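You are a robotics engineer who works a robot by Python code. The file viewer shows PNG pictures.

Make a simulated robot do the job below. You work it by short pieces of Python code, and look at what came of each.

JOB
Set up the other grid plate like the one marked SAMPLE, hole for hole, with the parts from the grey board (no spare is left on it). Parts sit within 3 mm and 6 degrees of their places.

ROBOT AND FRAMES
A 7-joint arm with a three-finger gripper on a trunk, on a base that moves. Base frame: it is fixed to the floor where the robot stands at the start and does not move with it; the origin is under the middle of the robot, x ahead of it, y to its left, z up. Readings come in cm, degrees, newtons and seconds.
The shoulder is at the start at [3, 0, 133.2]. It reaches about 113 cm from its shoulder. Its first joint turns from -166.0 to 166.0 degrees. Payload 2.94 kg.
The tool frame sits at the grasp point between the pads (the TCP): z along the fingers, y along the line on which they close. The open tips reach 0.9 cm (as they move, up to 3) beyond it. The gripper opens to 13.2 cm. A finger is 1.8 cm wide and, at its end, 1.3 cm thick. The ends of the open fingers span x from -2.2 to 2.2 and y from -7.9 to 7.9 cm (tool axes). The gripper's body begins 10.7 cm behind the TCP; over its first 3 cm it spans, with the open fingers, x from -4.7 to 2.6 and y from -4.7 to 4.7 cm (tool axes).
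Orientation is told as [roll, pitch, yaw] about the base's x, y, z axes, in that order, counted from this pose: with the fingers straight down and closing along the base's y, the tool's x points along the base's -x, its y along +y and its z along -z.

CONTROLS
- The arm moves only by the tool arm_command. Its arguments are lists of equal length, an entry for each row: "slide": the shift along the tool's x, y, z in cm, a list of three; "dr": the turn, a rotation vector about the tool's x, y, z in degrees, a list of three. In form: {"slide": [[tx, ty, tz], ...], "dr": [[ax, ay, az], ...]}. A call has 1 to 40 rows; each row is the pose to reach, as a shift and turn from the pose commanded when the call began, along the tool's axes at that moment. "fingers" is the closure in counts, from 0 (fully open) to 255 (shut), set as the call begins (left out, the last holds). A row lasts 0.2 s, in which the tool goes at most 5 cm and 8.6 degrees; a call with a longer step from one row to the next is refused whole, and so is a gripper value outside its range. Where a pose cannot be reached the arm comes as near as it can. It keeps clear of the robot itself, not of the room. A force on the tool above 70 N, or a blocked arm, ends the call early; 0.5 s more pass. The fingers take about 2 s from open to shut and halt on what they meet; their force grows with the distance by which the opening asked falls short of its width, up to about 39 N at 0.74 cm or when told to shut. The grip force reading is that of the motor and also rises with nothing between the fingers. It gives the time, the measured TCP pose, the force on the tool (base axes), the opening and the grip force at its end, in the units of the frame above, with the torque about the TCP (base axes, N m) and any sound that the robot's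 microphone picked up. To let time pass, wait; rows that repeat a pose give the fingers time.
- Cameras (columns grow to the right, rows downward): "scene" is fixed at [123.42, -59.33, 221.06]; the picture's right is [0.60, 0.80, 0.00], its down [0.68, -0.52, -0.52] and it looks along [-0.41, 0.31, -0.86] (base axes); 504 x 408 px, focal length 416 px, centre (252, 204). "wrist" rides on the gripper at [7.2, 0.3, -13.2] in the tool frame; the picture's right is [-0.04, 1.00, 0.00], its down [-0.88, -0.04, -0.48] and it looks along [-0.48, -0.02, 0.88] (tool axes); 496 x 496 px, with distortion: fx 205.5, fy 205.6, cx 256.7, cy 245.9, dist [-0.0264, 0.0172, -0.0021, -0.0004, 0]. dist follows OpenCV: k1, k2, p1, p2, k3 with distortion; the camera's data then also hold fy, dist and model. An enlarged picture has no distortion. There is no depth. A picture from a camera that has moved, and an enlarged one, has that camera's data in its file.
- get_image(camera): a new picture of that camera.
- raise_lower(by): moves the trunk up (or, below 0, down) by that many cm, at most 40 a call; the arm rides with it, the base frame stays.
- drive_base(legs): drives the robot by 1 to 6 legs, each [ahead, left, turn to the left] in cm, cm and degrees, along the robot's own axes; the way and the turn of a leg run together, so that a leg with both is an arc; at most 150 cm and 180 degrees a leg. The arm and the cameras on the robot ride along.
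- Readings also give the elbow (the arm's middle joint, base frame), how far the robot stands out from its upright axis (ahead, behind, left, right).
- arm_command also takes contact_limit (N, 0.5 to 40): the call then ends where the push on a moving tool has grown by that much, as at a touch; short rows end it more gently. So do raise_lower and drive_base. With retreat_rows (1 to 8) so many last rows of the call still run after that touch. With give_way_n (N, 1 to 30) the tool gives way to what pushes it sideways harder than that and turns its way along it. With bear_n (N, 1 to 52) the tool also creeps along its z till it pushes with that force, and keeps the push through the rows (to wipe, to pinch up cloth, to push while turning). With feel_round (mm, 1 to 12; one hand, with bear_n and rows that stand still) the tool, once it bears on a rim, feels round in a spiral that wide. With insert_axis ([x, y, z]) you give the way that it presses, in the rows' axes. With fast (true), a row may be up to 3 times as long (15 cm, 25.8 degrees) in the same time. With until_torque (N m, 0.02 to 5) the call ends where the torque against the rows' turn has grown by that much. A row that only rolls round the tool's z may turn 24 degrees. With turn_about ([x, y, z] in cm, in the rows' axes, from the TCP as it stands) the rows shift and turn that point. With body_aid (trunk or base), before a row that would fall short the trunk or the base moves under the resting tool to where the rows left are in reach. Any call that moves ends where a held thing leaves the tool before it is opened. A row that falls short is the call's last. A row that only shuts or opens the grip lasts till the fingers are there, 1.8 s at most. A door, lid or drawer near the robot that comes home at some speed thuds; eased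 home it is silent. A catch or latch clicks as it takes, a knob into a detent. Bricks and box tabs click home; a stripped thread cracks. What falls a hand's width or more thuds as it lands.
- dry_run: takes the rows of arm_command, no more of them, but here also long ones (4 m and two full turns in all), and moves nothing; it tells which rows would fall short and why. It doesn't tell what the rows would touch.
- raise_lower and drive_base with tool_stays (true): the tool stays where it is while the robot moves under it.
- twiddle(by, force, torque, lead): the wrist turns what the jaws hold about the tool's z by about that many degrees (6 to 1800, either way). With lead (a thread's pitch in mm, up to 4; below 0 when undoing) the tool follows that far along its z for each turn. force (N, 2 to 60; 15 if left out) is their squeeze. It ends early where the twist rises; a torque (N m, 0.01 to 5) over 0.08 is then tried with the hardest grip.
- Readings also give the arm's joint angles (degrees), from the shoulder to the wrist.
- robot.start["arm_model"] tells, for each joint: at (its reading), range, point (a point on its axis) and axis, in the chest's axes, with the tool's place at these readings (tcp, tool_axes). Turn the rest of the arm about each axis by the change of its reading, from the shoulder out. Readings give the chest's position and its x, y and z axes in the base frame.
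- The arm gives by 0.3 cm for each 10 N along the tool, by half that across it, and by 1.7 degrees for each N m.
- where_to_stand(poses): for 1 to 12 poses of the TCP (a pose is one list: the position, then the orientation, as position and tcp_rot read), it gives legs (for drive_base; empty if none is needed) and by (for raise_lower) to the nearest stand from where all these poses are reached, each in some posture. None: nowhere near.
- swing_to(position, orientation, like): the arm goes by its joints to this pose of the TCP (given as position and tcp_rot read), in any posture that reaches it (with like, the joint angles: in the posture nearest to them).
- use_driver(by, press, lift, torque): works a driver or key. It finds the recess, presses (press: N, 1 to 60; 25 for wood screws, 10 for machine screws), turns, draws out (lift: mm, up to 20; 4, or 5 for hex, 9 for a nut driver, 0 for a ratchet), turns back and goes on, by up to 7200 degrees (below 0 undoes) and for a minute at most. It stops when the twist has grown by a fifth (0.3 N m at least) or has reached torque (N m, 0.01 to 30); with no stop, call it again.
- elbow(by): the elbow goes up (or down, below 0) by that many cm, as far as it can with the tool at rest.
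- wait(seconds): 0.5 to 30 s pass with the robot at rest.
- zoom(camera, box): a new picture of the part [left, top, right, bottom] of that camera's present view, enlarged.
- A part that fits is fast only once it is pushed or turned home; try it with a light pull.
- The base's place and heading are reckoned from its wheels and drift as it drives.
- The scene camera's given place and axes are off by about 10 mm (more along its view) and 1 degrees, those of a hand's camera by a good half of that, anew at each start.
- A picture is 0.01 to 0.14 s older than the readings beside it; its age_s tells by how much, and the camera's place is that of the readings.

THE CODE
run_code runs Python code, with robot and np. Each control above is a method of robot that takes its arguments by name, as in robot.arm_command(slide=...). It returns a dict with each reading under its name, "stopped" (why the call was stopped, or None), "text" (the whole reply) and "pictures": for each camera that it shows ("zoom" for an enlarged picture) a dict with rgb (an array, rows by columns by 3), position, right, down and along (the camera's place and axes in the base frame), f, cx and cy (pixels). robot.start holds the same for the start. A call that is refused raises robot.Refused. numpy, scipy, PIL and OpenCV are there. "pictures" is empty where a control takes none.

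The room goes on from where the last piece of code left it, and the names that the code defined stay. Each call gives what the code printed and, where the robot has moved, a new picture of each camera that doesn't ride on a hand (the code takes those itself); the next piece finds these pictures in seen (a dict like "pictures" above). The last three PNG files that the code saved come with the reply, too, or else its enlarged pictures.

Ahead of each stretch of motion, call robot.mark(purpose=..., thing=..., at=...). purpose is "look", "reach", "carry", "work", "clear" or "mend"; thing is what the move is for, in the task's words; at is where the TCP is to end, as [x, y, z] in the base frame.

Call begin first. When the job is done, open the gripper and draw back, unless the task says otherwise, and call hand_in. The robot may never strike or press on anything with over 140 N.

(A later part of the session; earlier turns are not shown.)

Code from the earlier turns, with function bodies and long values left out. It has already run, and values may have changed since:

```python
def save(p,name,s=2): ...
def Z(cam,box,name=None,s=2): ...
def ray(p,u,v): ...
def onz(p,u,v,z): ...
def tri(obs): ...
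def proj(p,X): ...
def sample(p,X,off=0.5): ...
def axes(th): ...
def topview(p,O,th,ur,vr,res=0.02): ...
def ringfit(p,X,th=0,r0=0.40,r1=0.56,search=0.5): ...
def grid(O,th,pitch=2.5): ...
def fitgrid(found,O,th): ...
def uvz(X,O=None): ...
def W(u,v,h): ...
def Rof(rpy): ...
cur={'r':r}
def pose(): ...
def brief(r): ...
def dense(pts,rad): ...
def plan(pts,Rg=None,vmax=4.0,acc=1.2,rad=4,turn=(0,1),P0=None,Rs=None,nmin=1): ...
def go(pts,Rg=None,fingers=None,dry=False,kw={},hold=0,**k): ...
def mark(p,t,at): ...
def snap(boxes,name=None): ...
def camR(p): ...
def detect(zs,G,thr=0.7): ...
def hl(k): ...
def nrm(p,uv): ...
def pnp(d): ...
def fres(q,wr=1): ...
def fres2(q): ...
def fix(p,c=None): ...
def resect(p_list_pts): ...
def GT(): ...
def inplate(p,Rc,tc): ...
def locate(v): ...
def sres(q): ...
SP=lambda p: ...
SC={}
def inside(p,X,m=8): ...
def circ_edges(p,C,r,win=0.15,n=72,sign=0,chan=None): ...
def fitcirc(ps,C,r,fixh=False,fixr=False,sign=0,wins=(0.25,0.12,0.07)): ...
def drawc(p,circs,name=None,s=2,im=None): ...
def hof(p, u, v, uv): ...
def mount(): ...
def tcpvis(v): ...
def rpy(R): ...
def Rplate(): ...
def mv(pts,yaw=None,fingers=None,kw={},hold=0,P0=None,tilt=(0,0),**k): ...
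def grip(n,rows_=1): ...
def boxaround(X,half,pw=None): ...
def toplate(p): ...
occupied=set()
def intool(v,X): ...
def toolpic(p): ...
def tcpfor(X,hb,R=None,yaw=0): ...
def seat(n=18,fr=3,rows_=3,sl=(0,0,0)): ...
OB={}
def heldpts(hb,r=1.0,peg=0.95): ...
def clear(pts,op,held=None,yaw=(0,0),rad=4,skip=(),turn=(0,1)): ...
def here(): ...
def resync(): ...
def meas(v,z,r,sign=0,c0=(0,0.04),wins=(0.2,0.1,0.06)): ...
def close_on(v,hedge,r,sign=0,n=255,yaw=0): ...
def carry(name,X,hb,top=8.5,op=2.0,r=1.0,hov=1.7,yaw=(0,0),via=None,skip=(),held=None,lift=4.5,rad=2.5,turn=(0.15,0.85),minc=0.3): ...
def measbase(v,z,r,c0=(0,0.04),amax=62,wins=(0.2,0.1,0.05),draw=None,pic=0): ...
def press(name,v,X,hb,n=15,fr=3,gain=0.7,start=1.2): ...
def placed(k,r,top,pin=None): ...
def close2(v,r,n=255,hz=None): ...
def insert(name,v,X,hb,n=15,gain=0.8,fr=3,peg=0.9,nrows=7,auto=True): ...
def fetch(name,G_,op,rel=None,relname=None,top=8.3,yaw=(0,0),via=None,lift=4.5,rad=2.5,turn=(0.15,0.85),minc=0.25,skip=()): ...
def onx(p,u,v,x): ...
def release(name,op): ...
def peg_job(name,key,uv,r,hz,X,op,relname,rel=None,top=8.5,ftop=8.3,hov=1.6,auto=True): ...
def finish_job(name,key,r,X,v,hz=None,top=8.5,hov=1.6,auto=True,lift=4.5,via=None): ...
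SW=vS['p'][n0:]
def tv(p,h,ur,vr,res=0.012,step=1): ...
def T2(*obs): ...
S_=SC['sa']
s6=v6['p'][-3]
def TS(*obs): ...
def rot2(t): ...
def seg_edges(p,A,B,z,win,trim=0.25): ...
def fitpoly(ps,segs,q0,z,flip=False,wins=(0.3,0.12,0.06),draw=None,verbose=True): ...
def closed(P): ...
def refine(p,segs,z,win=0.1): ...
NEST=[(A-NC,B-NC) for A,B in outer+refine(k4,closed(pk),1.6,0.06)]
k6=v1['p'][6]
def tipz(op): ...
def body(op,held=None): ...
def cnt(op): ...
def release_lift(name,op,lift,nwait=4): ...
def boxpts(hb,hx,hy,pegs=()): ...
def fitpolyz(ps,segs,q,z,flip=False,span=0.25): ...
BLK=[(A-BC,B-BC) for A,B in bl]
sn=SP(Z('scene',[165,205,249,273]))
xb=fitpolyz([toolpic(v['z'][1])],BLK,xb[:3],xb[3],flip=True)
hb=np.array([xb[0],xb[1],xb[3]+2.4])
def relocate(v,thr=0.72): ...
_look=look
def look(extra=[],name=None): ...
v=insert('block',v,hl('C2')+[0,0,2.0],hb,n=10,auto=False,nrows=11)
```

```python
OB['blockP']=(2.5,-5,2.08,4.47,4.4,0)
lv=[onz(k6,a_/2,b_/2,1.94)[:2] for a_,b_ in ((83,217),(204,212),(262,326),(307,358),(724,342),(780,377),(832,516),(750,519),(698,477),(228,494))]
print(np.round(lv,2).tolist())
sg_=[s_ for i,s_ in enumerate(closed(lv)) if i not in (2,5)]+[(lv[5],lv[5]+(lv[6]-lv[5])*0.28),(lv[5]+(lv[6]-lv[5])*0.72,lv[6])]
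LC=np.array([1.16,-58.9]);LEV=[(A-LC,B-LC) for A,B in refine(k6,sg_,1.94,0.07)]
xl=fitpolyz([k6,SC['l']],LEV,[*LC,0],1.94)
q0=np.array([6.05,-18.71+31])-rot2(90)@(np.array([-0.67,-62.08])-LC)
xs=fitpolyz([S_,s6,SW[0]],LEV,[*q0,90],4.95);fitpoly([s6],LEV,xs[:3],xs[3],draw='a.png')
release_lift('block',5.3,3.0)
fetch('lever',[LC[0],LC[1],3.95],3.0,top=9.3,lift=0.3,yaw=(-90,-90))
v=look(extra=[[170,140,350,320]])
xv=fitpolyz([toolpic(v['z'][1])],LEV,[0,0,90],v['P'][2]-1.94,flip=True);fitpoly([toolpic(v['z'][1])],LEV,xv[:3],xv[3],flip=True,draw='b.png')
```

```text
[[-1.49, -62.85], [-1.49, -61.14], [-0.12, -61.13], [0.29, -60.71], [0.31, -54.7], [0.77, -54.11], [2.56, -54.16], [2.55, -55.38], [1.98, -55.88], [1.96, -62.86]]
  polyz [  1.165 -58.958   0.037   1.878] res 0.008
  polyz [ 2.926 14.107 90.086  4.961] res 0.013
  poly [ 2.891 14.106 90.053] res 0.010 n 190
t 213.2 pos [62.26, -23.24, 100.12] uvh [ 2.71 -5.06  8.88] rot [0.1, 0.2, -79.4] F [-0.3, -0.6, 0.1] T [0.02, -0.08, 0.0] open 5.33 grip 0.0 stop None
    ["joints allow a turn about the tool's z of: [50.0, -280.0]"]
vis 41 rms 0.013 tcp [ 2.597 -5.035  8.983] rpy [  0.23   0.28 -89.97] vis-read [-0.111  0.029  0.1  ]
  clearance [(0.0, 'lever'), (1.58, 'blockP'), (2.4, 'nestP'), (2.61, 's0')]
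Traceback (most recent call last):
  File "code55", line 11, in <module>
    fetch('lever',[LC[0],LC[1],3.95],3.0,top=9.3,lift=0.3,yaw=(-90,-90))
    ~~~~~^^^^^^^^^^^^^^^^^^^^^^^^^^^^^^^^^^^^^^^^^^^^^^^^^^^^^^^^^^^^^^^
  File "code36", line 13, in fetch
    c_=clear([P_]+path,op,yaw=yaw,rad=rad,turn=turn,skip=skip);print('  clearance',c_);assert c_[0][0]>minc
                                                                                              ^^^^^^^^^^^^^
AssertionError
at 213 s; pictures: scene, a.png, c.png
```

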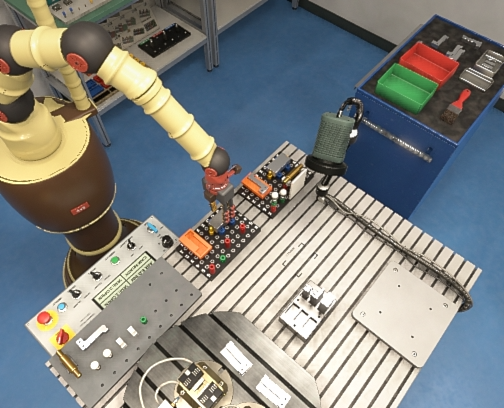

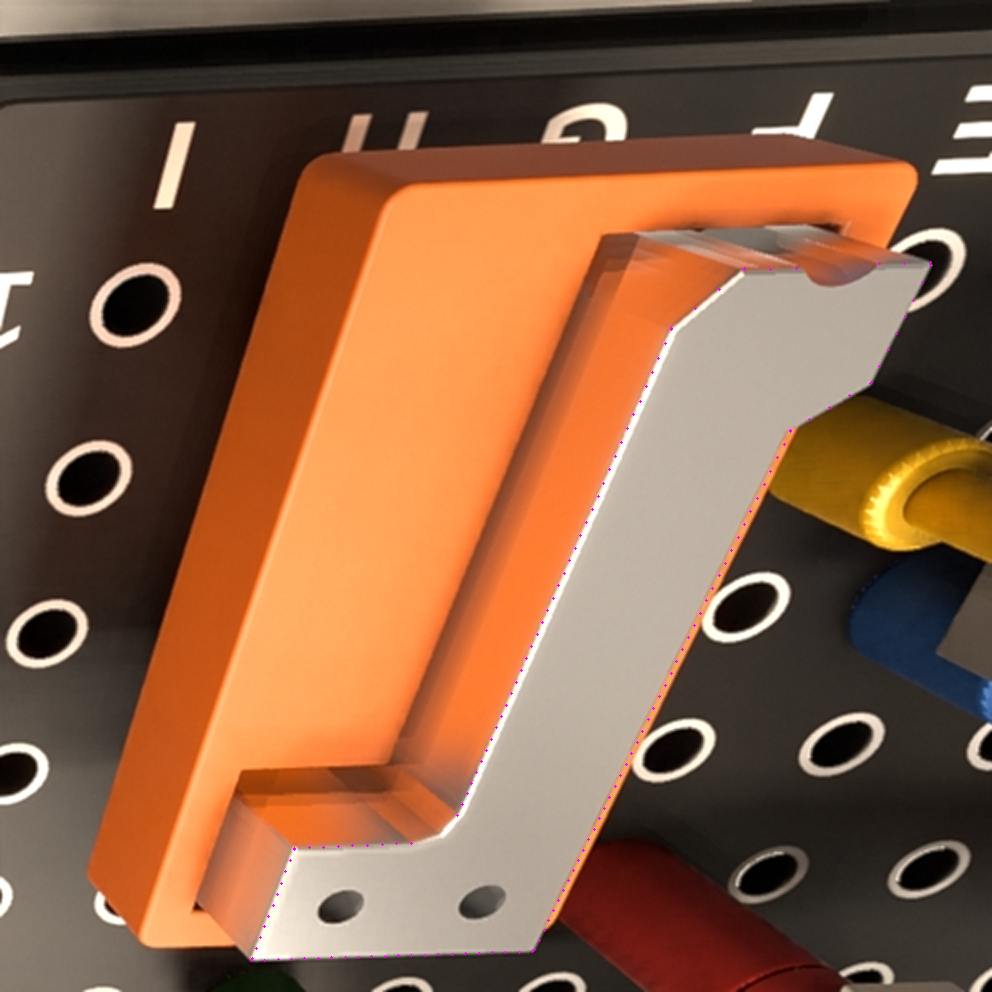

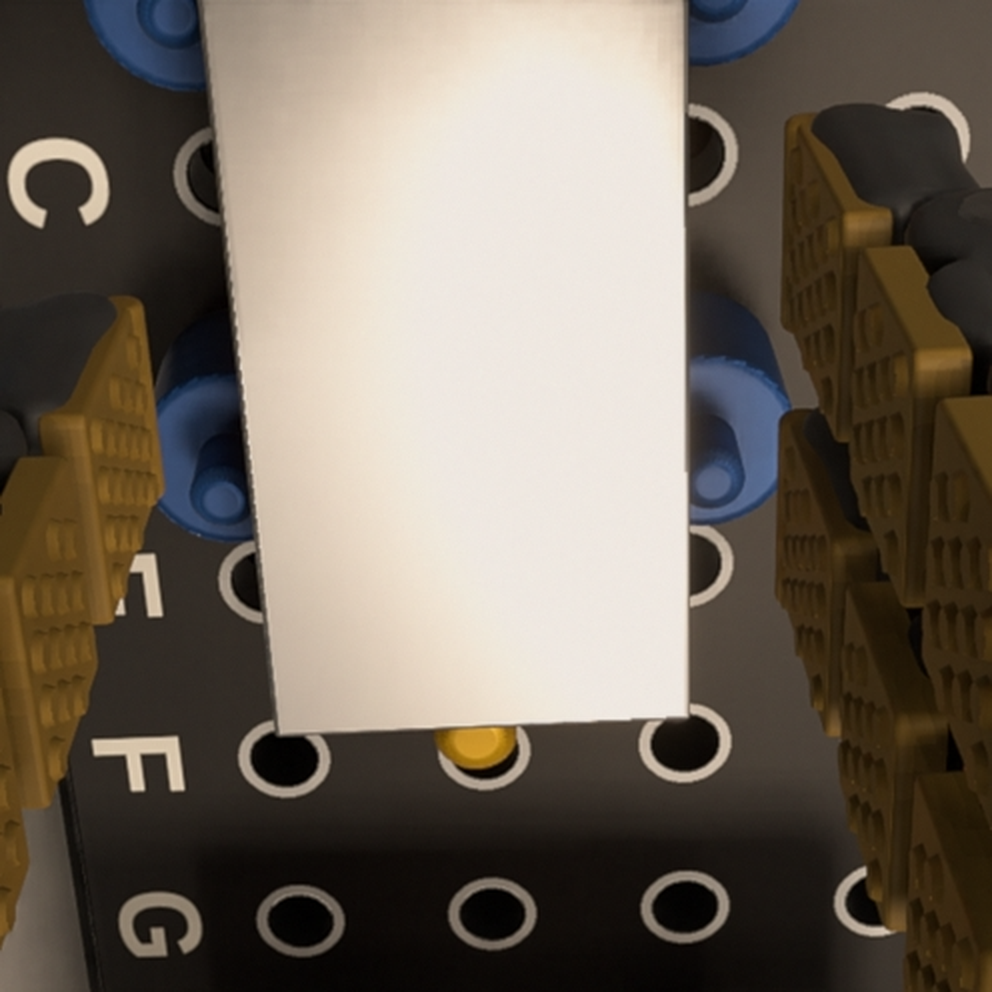

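```python
OB['lever']=(1.14,-58.5,0.84,4.4,1.95,0);OB['leverf']=(-0.6,-61.9,0.9,1.1,1.95,0);OB['leverh']=(2.2,-55,0.4,0.9,1.95,0)
fetch('lever',[LC[0]-0.02,LC[1],3.95],3.2,top=9.3,lift=0.3,yaw=(-90,-90))
v=look(extra=[[170,140,350,320]])
xv=fitpolyz([toolpic(v['z'][1])],LEV,[0,0,90],v['P'][2]-1.92,flip=True);fitpoly([toolpic(v['z'][1])],LEV,xv[:3],xv[3],flip=True,draw='b.png')
vL=v;vL['z']+=[Z('wrist',b_) for b_ in ([195,265,325,395],[300,170,430,300])];save(vL['z'][-2],'a.png');save(vL['z'][-1],'c.png')
```

```text
clearance [(0.76, 'lever'), (0.76, 'leverh'), (0.95, 'leverf'), (1.58, 'blockP')]
t 217.8 pos [70.68, -76.69, 95.39] uvh [  1.24 -59.15   4.15] rot [0.1, 0.2, -79.4] F [-0.3, 1.0, 0.4] T [0.0, -0.02, -0.02] open 3.22 grip 0.1 stop None
    ["joints allow a turn about the tool's z of: [110.0, -230.0]"]
few holes set()
  polyz [ 0.152  0.07  89.868  2.225] res 0.006
  poly [ 0.152  0.07  89.884] res 0.005 n 193
at 218 s; pictures: scene, b.png, a.png, c.png
```

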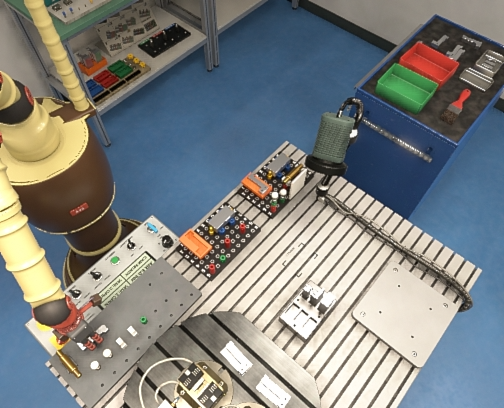

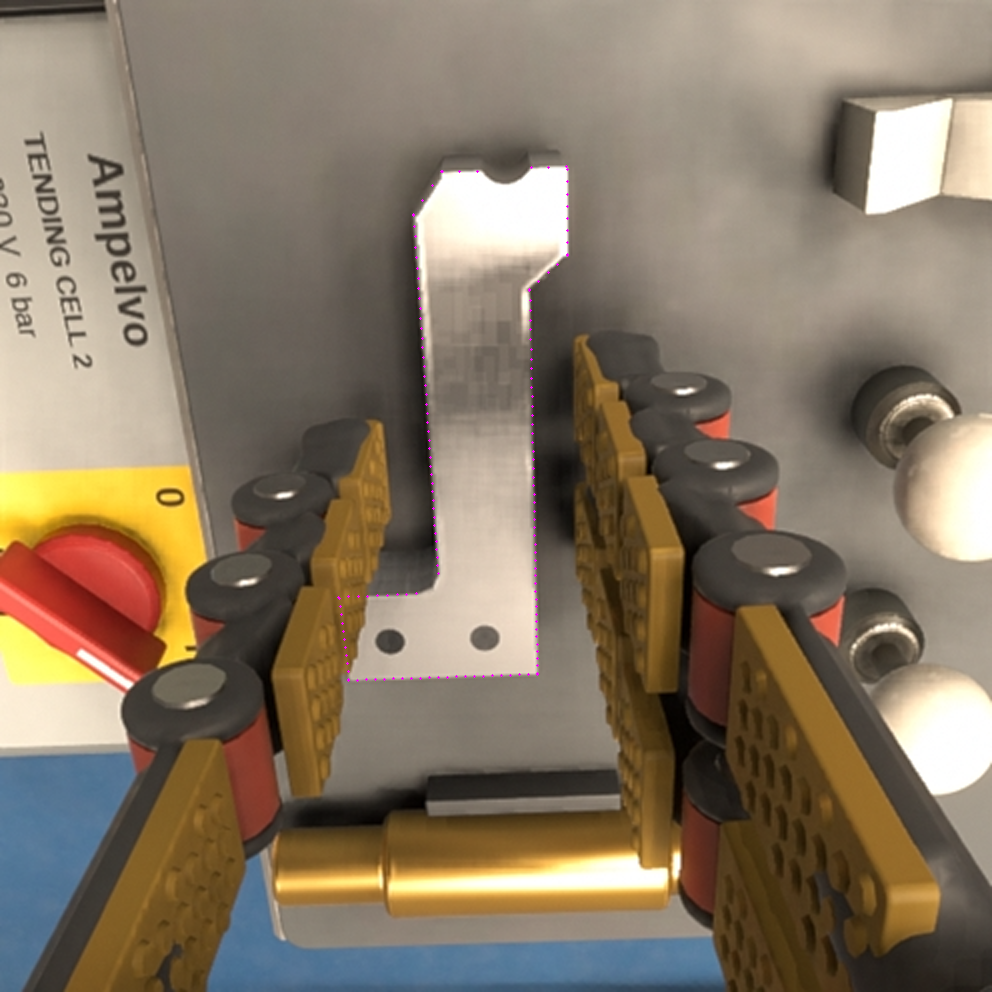

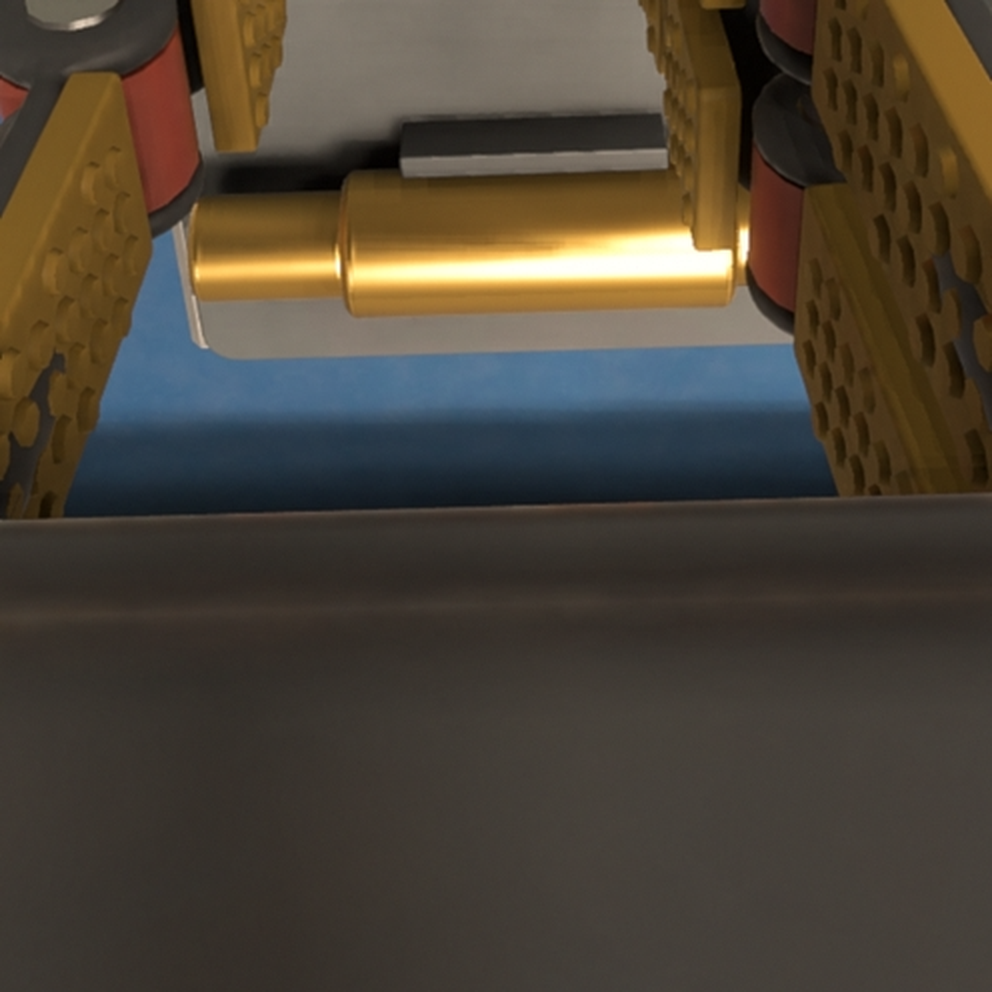

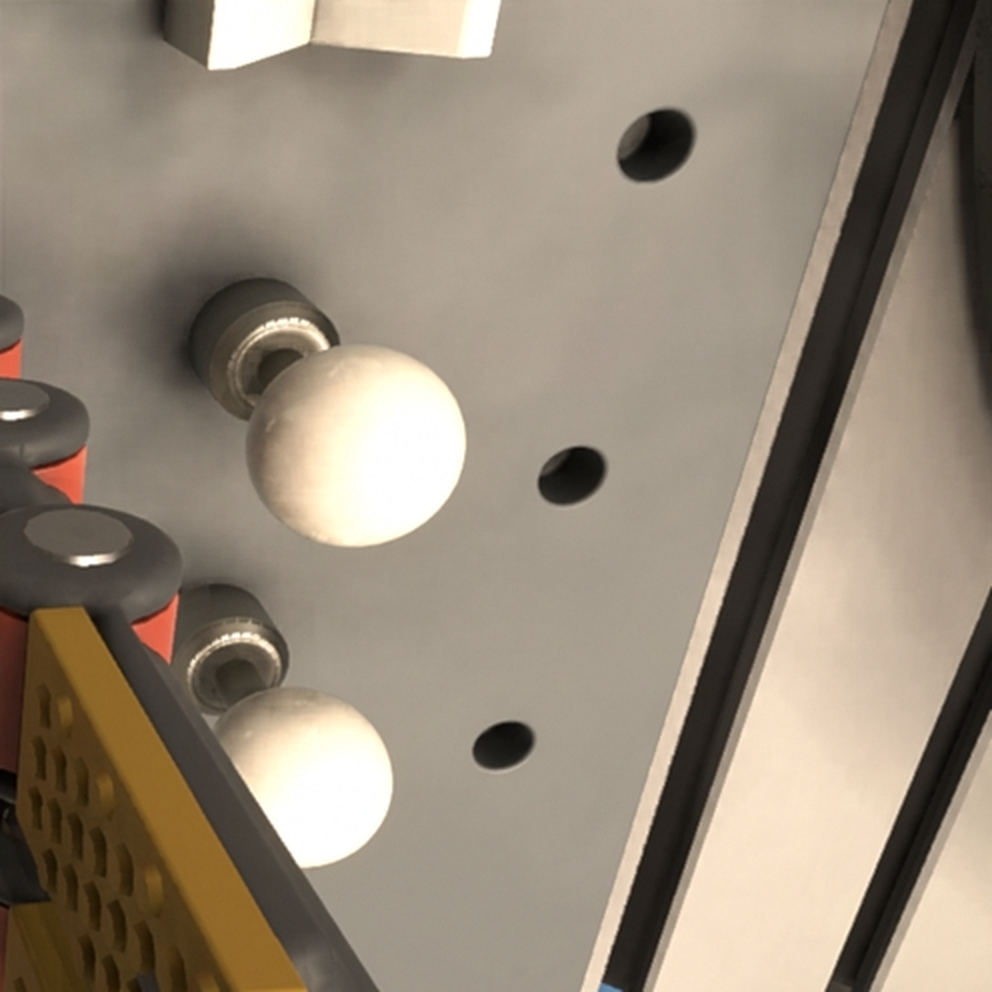

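```python
P_=v['P'];mv([P_+[0.05,0.1,-0.22]],fingers=255,P0=P_,hold=5)
v=look(extra=[[170,140,350,320]])
xv=fitpolyz([toolpic(v['z'][1])],LEV,[0.05,0,90],v['P'][2]-1.92,flip=True);fitpoly([toolpic(v['z'][1])],LEV,xv[:3],xv[3],flip=True,draw='a.png')
assert 1.4<cur['r']['opening']<1.8
hb=np.array([xv[0],xv[1],xv[3]+1.72])
for k in('lever','leverf','leverh'):OB.pop(k)
LT=np.array([2.98,-16.96,3.23])
carry('lever',LT,hb,op=1.65,top=9.6,hov=1.35,yaw=(-90,0),held=boxpts(hb+[0.4,-0.6,0],4.4,2.05),turn=(0.3,0.88))
v=look(extra=[[170,140,350,320]])
xv=fitpolyz([toolpic(v['z'][1])],LEV,xv[:3],xv[3],flip=True);fitpoly([toolpic(v['z'][1])],LEV,xv[:3],xv[3],flip=True,draw='b.png')
hb=np.array([xv[0],xv[1],xv[3]+1.72])
qn=fitpoly([v['p'][1]],NEST[:4],[2.57,-17.57,90],3.88,wins=(0.12,0.06),draw='c.png')
print('base',v['P']+v['R']@hb,'yaw',rpy(v['R'])[2]+xv[2])
```

```text
t 219.1 pos [70.61, -76.45, 94.99] uvh [  1.21 -58.9    3.75] rot [0.0, 0.2, -79.4] F [0.9, 0.2, 0.1] T [-0.01, 0.02, 0.01] open 1.66 grip 38.7 stop None
    ['mean force: [-0.05, 0.0, -0.23]', "joints allow a turn about the tool's z of: [110.0, -230.0]"]
few holes set()
  polyz [ 0.003  0.022 90.007  1.84 ] res 0.009
  poly [ 0.003  0.022 90.018] res 0.009 n 181
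  clearance [(0.68, 'nestP'), (2.08, 'H1'), (2.08, 'H3'), (3.2, 's0')]
t 225.1 pos [64.64, -34.82, 99.39] uvh [  2.94 -16.88   8.15] rot [0.0, 0.0, 10.4] F [-0.8, -0.9, -0.3] T [-0.02, 0.01, -0.01] open 1.66 grip 38.6 stop None
    ["joints allow a turn about the tool's z of: [150.0, -180.0]"]
vis 23 rms 0.011 tcp [  2.819 -16.904   8.129] rpy [ 0.04  0.02 -0.06] vis-read [-0.118 -0.02  -0.024]
  polyz [-0.323  0.023 90.048  2.301] res 0.010
  poly [-0.322  0.021 90.143] res 0.010 n 168
  poly [  2.578 -17.526  89.931] res 0.008 n 181
base [  3.1400618  -16.87851845   4.10723552] yaw 89.99169333912224
at 225 s; pictures: scene, a.png, b.png, c.png
```

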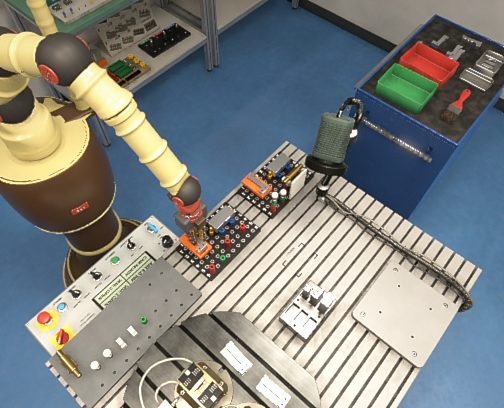

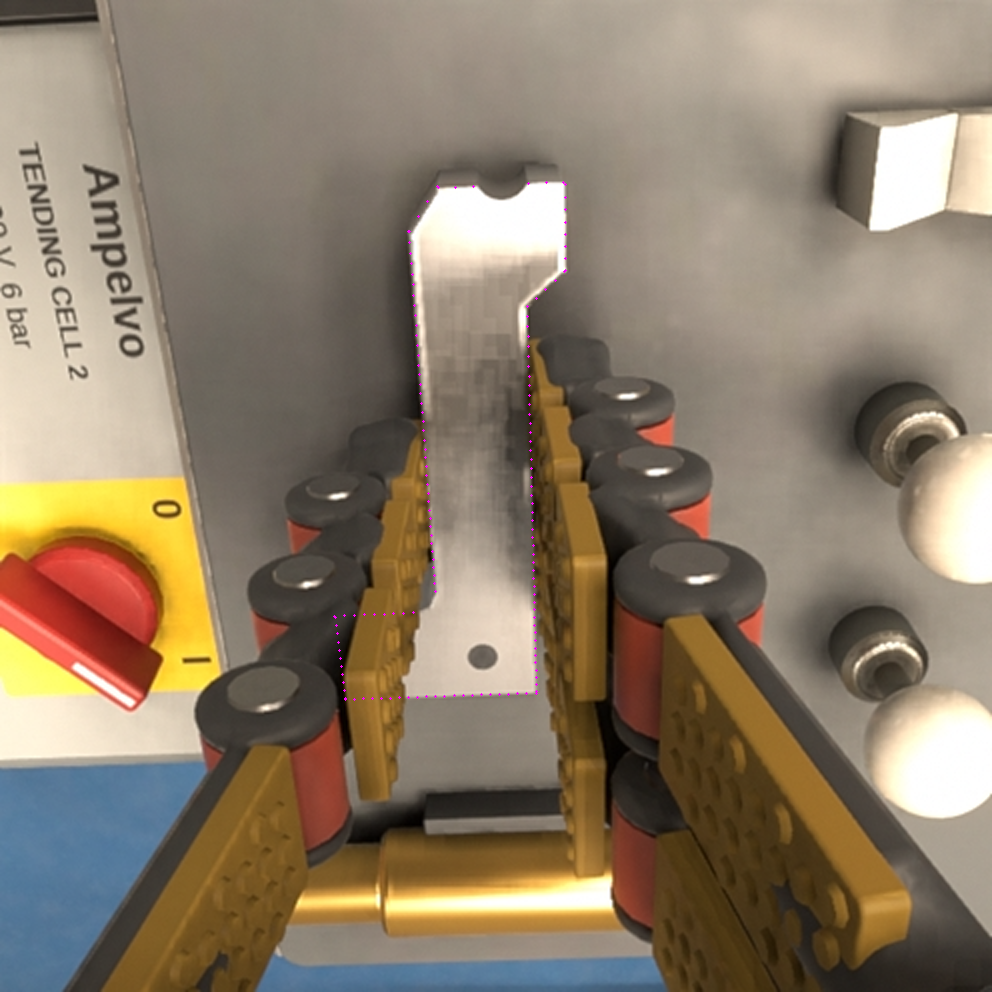

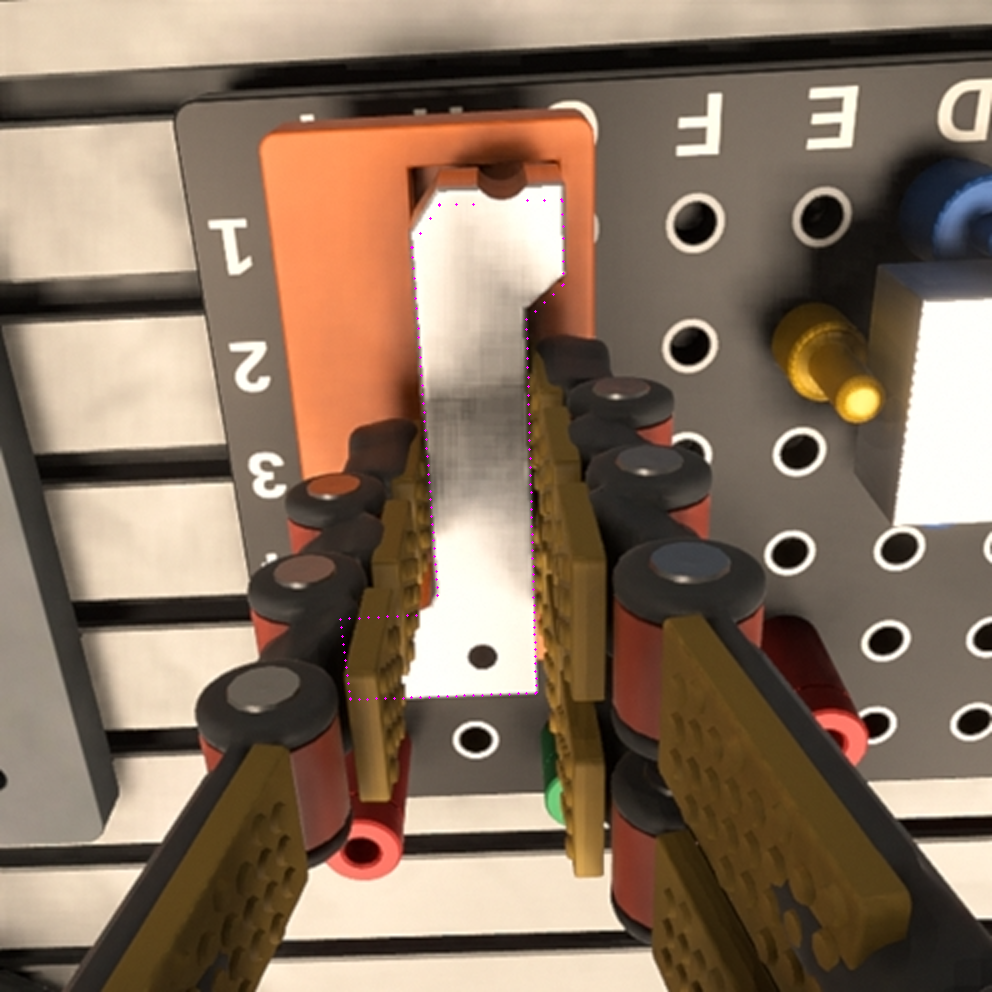

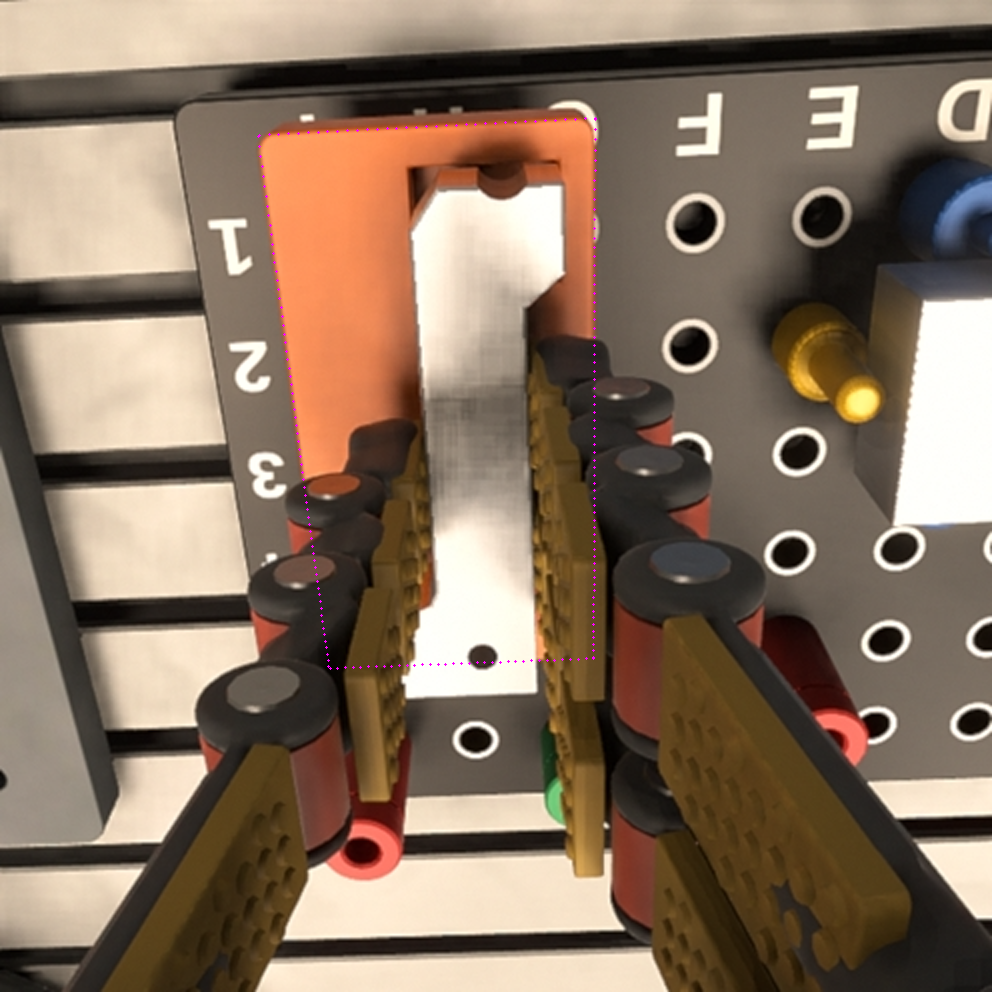

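```python
xv=np.array([0.003,0.022,90.0,1.84]);hb=np.array([xv[0],xv[1],xv[3]+1.72])
LT=np.array([2.985,-16.92,3.23])
v=insert('lever',v,LT,hb,n=8,auto=False,nrows=8,gain=0.85)
v['z'].append(Z('wrist',[170,140,350,320]));save(v['z'][-1],'b.png')
sg=Z('scene',[160,210,244,278],'c.png')
```

```text
base [  2.814 -16.88    4.569]
t 226.9 pos [64.79, -34.79, 98.22] uvh [  3.09 -16.88   6.98] rot [0.0, 0.1, 10.4] F [-3.8, 0.0, 9.1] T [-0.04, 0.13, -0.01] open 1.66 grip 39.1 stop None
    ['mean force: [-1.08, 0.19, 3.74]', "joints allow a turn about the tool's z of: [150.0, -180.0]"]
vis 14 rms 0.028 tcp [  2.974 -16.912   6.87 ] rpy [ 0.09 -0.06 -0.07] vis-read [-0.116 -0.03  -0.112]
  base [  2.974 -16.884   3.31 ]
at 227 s; pictures: scene, a.png, b.png, c.png
```

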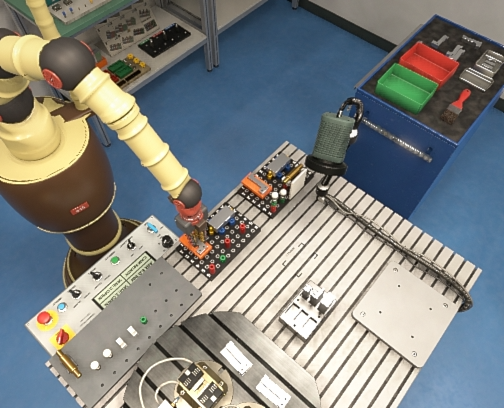

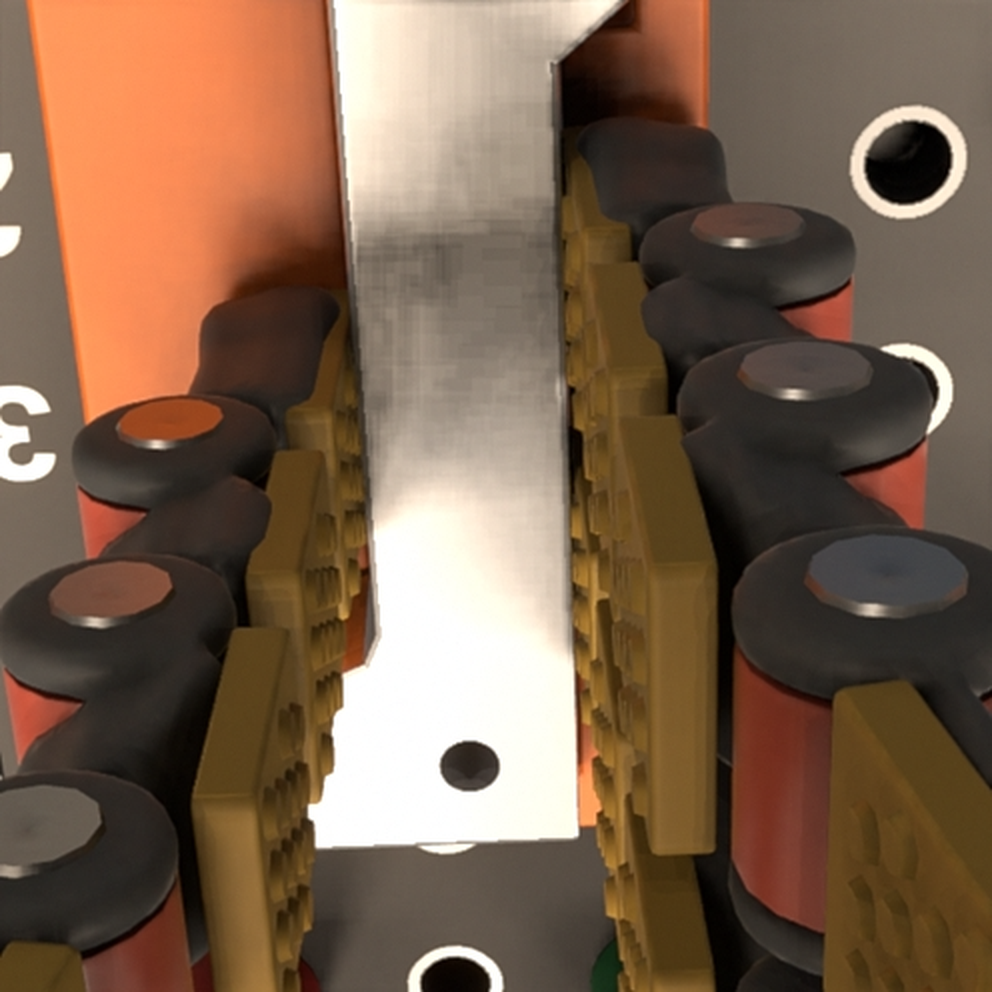

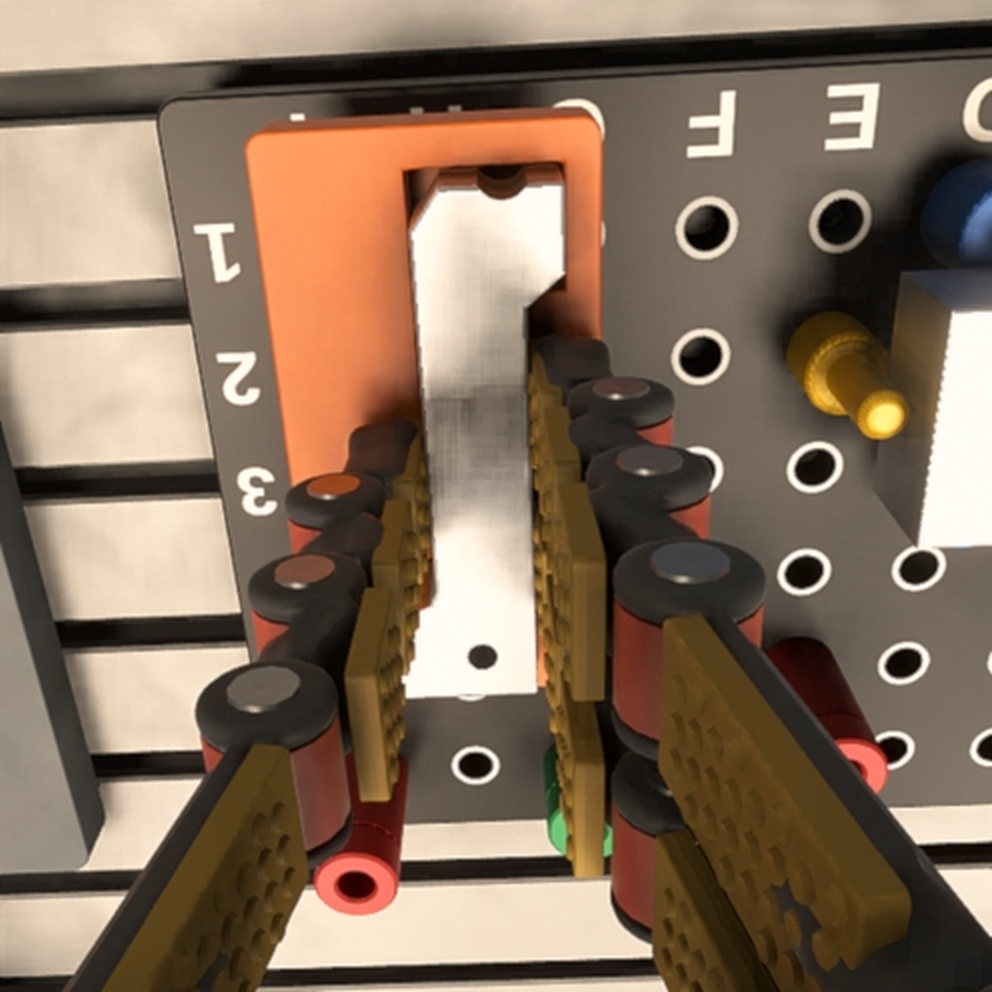

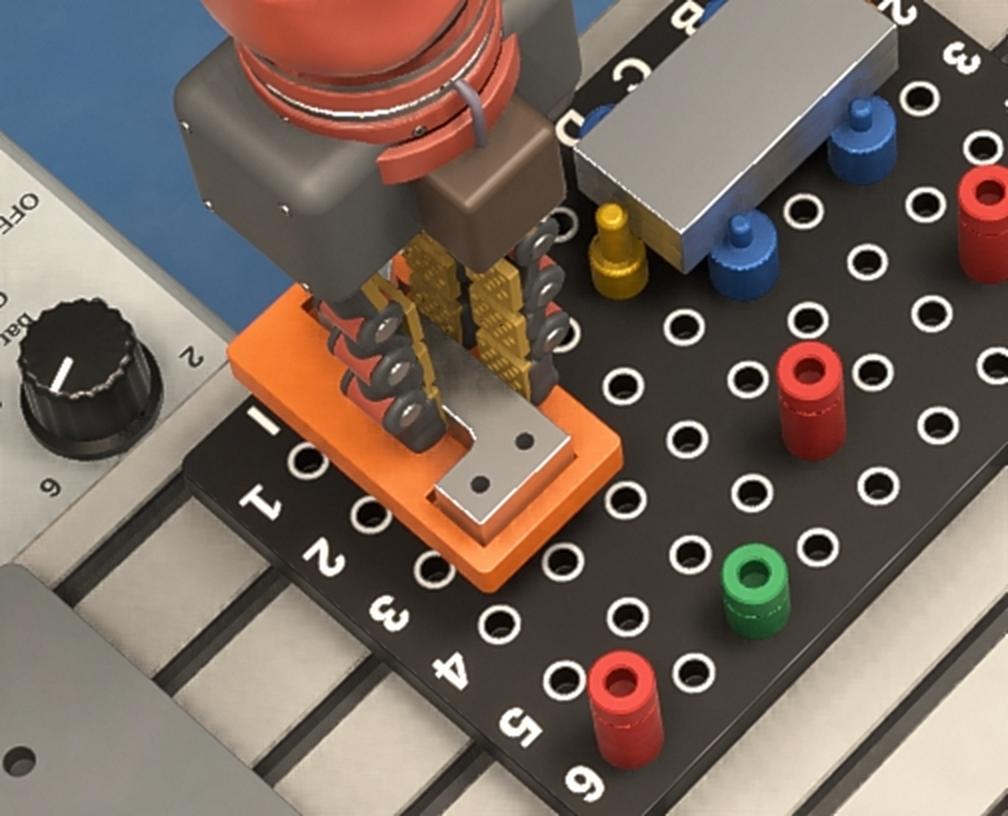

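```python
OB['leverP']=(2.6,-16.9,4.4,0.84,4.97,0);OB['leverPf']=(6.1,-18.6,0.9,0.9,4.97,0)
for i in range(2): OB[f'v{i}']=(8.452,-49.9-4.4*i,1.55,.72,2.3,0)
fetch('green spacer',[8.44,-45.5,4.0],2.9,rel=2.9,relname='lever',top=10,lift=3)
v=look(name='a.png')
XI=hl('I6')+[0,0,4.0]
v,hb=finish_job('green spacer','g3',0.9,XI,v,hz=4.0,top=10.8,auto=False)
```

```text
t 227.7 pos [64.72, -35.01, 98.28] uvh [  2.98 -17.09   7.04] rot [0.0, 0.1, 10.4] F [1.8, 0.6, 1.8] T [-0.02, -0.08, 0.02] open 2.89 grip 0.0 stop None
    ["joints allow a turn about the tool's z of: [150.0, -180.0]"]
vis 9 rms 0.018 tcp [  2.937 -16.954   6.932] rpy [ 0.16 -0.06 -0.06] vis-read [-0.044  0.132 -0.11 ]
  clearance [(0.04, 'nestP'), (0.53, 'leverP'), (0.55, 'g3'), (0.88, 'v0')]
Traceback (most recent call last):
  File "code59", line 4, in <module>
    fetch('green spacer',[8.44,-45.5,4.0],2.9,rel=2.9,relname='lever',top=10,lift=3)
    ~~~~~^^^^^^^^^^^^^^^^^^^^^^^^^^^^^^^^^^^^^^^^^^^^^^^^^^^^^^^^^^^^^^^^^^^^^^^^^^^
  File "code36", line 13, in fetch
    c_=clear([P_]+path,op,yaw=yaw,rad=rad,turn=turn,skip=skip);print('  clearance',c_);assert c_[0][0]>minc
                                                                                              ^^^^^^^^^^^^^
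AssertionError
at 228 s; pictures: scene, c.png
```

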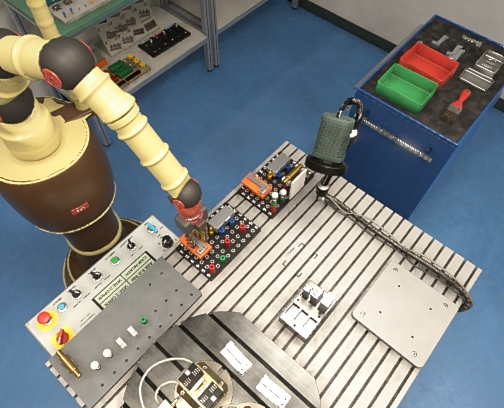

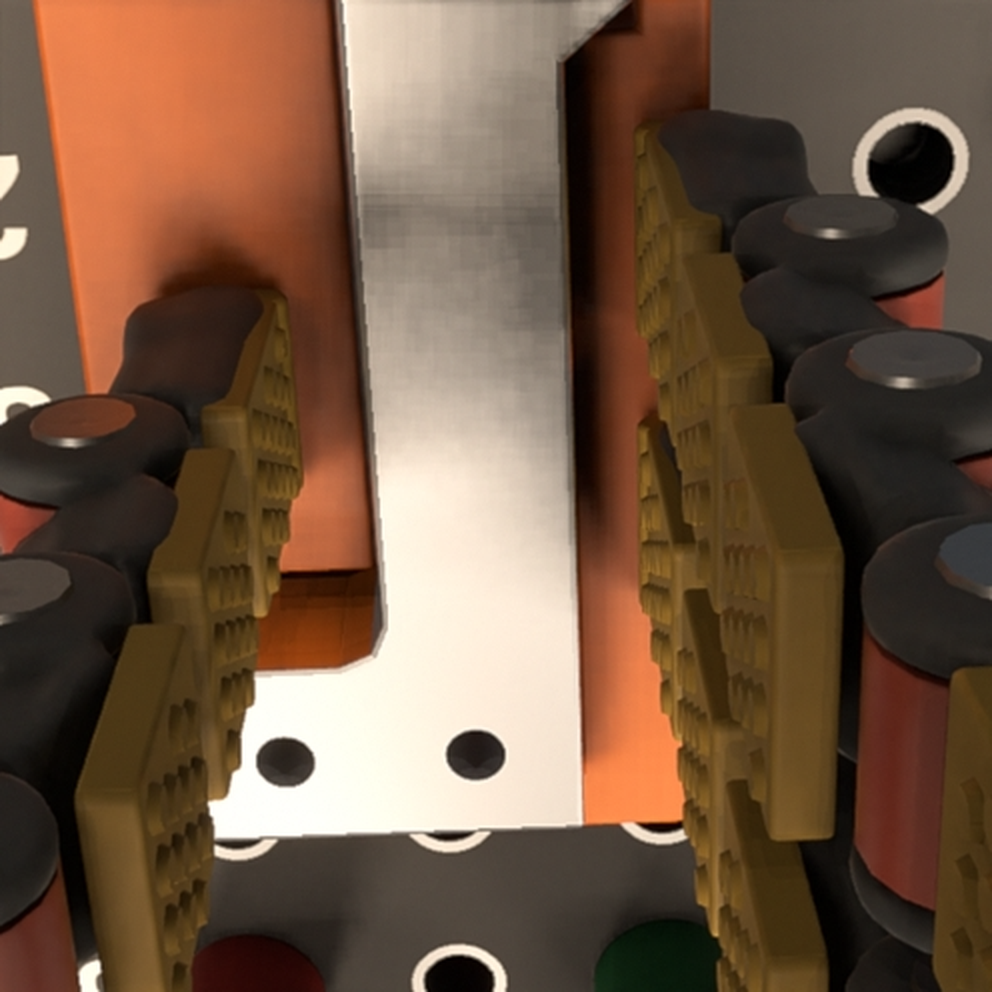

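```python
fetch('green spacer',[8.44,-45.5,4.0],2.9,top=10,lift=3,skip=('nestP',),rad=2.0)
v=look(name='a.png')
XI=hl('I6')+[0,0,4.0]
v,hb=finish_job('green spacer','g3',0.9,XI,v,hz=4.0,top=10.8,auto=False)
```

```text
clearance [(0.55, 'g3'), (0.56, 'leverP'), (0.88, 'v0'), (1.31, 'leverPf')]
t 230.7 pos [75.26, -62.07, 95.46] uvh [  8.41 -45.61   4.22] rot [0.1, 0.0, 10.5] F [-1.0, 0.0, -0.4] T [0.02, 0.0, 0.02] open 2.89 grip 0.1 stop None
    ["joints allow a turn about the tool's z of: [180.0, -160.0]"]
few holes set()
  base edge in tool [-0.106  0.131] res 0.004
t 231.8 pos [75.42, -61.94, 95.05] uvh [  8.59 -45.52   3.81] rot [0.1, 0.0, 10.5] F [-0.5, 0.1, -0.2] T [-0.01, 0.04, 0.03] open 1.75 grip 33.0 stop None
    ['mean force: [-0.1, 0.01, -0.14]', "joints allow a turn about the tool's z of: [180.0, -160.0]"]
few holes set()
  base edge in tool [0.195 0.036] res 0.004
  clearance [(0.65, 'I6'), (1.19, 'v0'), (3.69, 'leverP'), (3.69, 'leverPf')]
t 234.7 pos [74.61, -35.93, 100.63] uvh [ 12.54 -19.79   9.39] rot [0.1, 0.0, 10.5] F [-0.6, 0.4, -0.3] T [0.0, 0.01, -0.01] open 1.75 grip 38.7 stop None
    ["joints allow a turn about the tool's z of: [160.0, -180.0]"]
vis 31 rms 0.012 tcp [ 12.603 -19.899   9.346] rpy [ 0.02  0.22 -0.05] vis-read [ 0.066 -0.105 -0.047]
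  base edge in tool [0.203 0.016] res 0.005
  base [ 12.386 -19.881   5.734]
t 236.2 pos [75.03, -36.07, 98.94] uvh [ 12.92 -20.01   7.7 ] rot [0.2, 0.1, 10.5] F [-3.3, -0.1, 17.2] T [0.02, 0.24, 0.01] open 1.75 grip 39.0 stop None
    ['mean force: [-1.52, -0.35, 8.76]', "joints allow a turn about the tool's z of: [160.0, -180.0]"]
vis 29 rms 0.008 tcp [ 12.778 -19.998   7.679] rpy [ 0.13  0.33 -0.06] vis-read [-0.146  0.01  -0.023]
  base [ 12.554 -19.974   4.068]
at 236 s; pictures: scene, b.png, a.png
```

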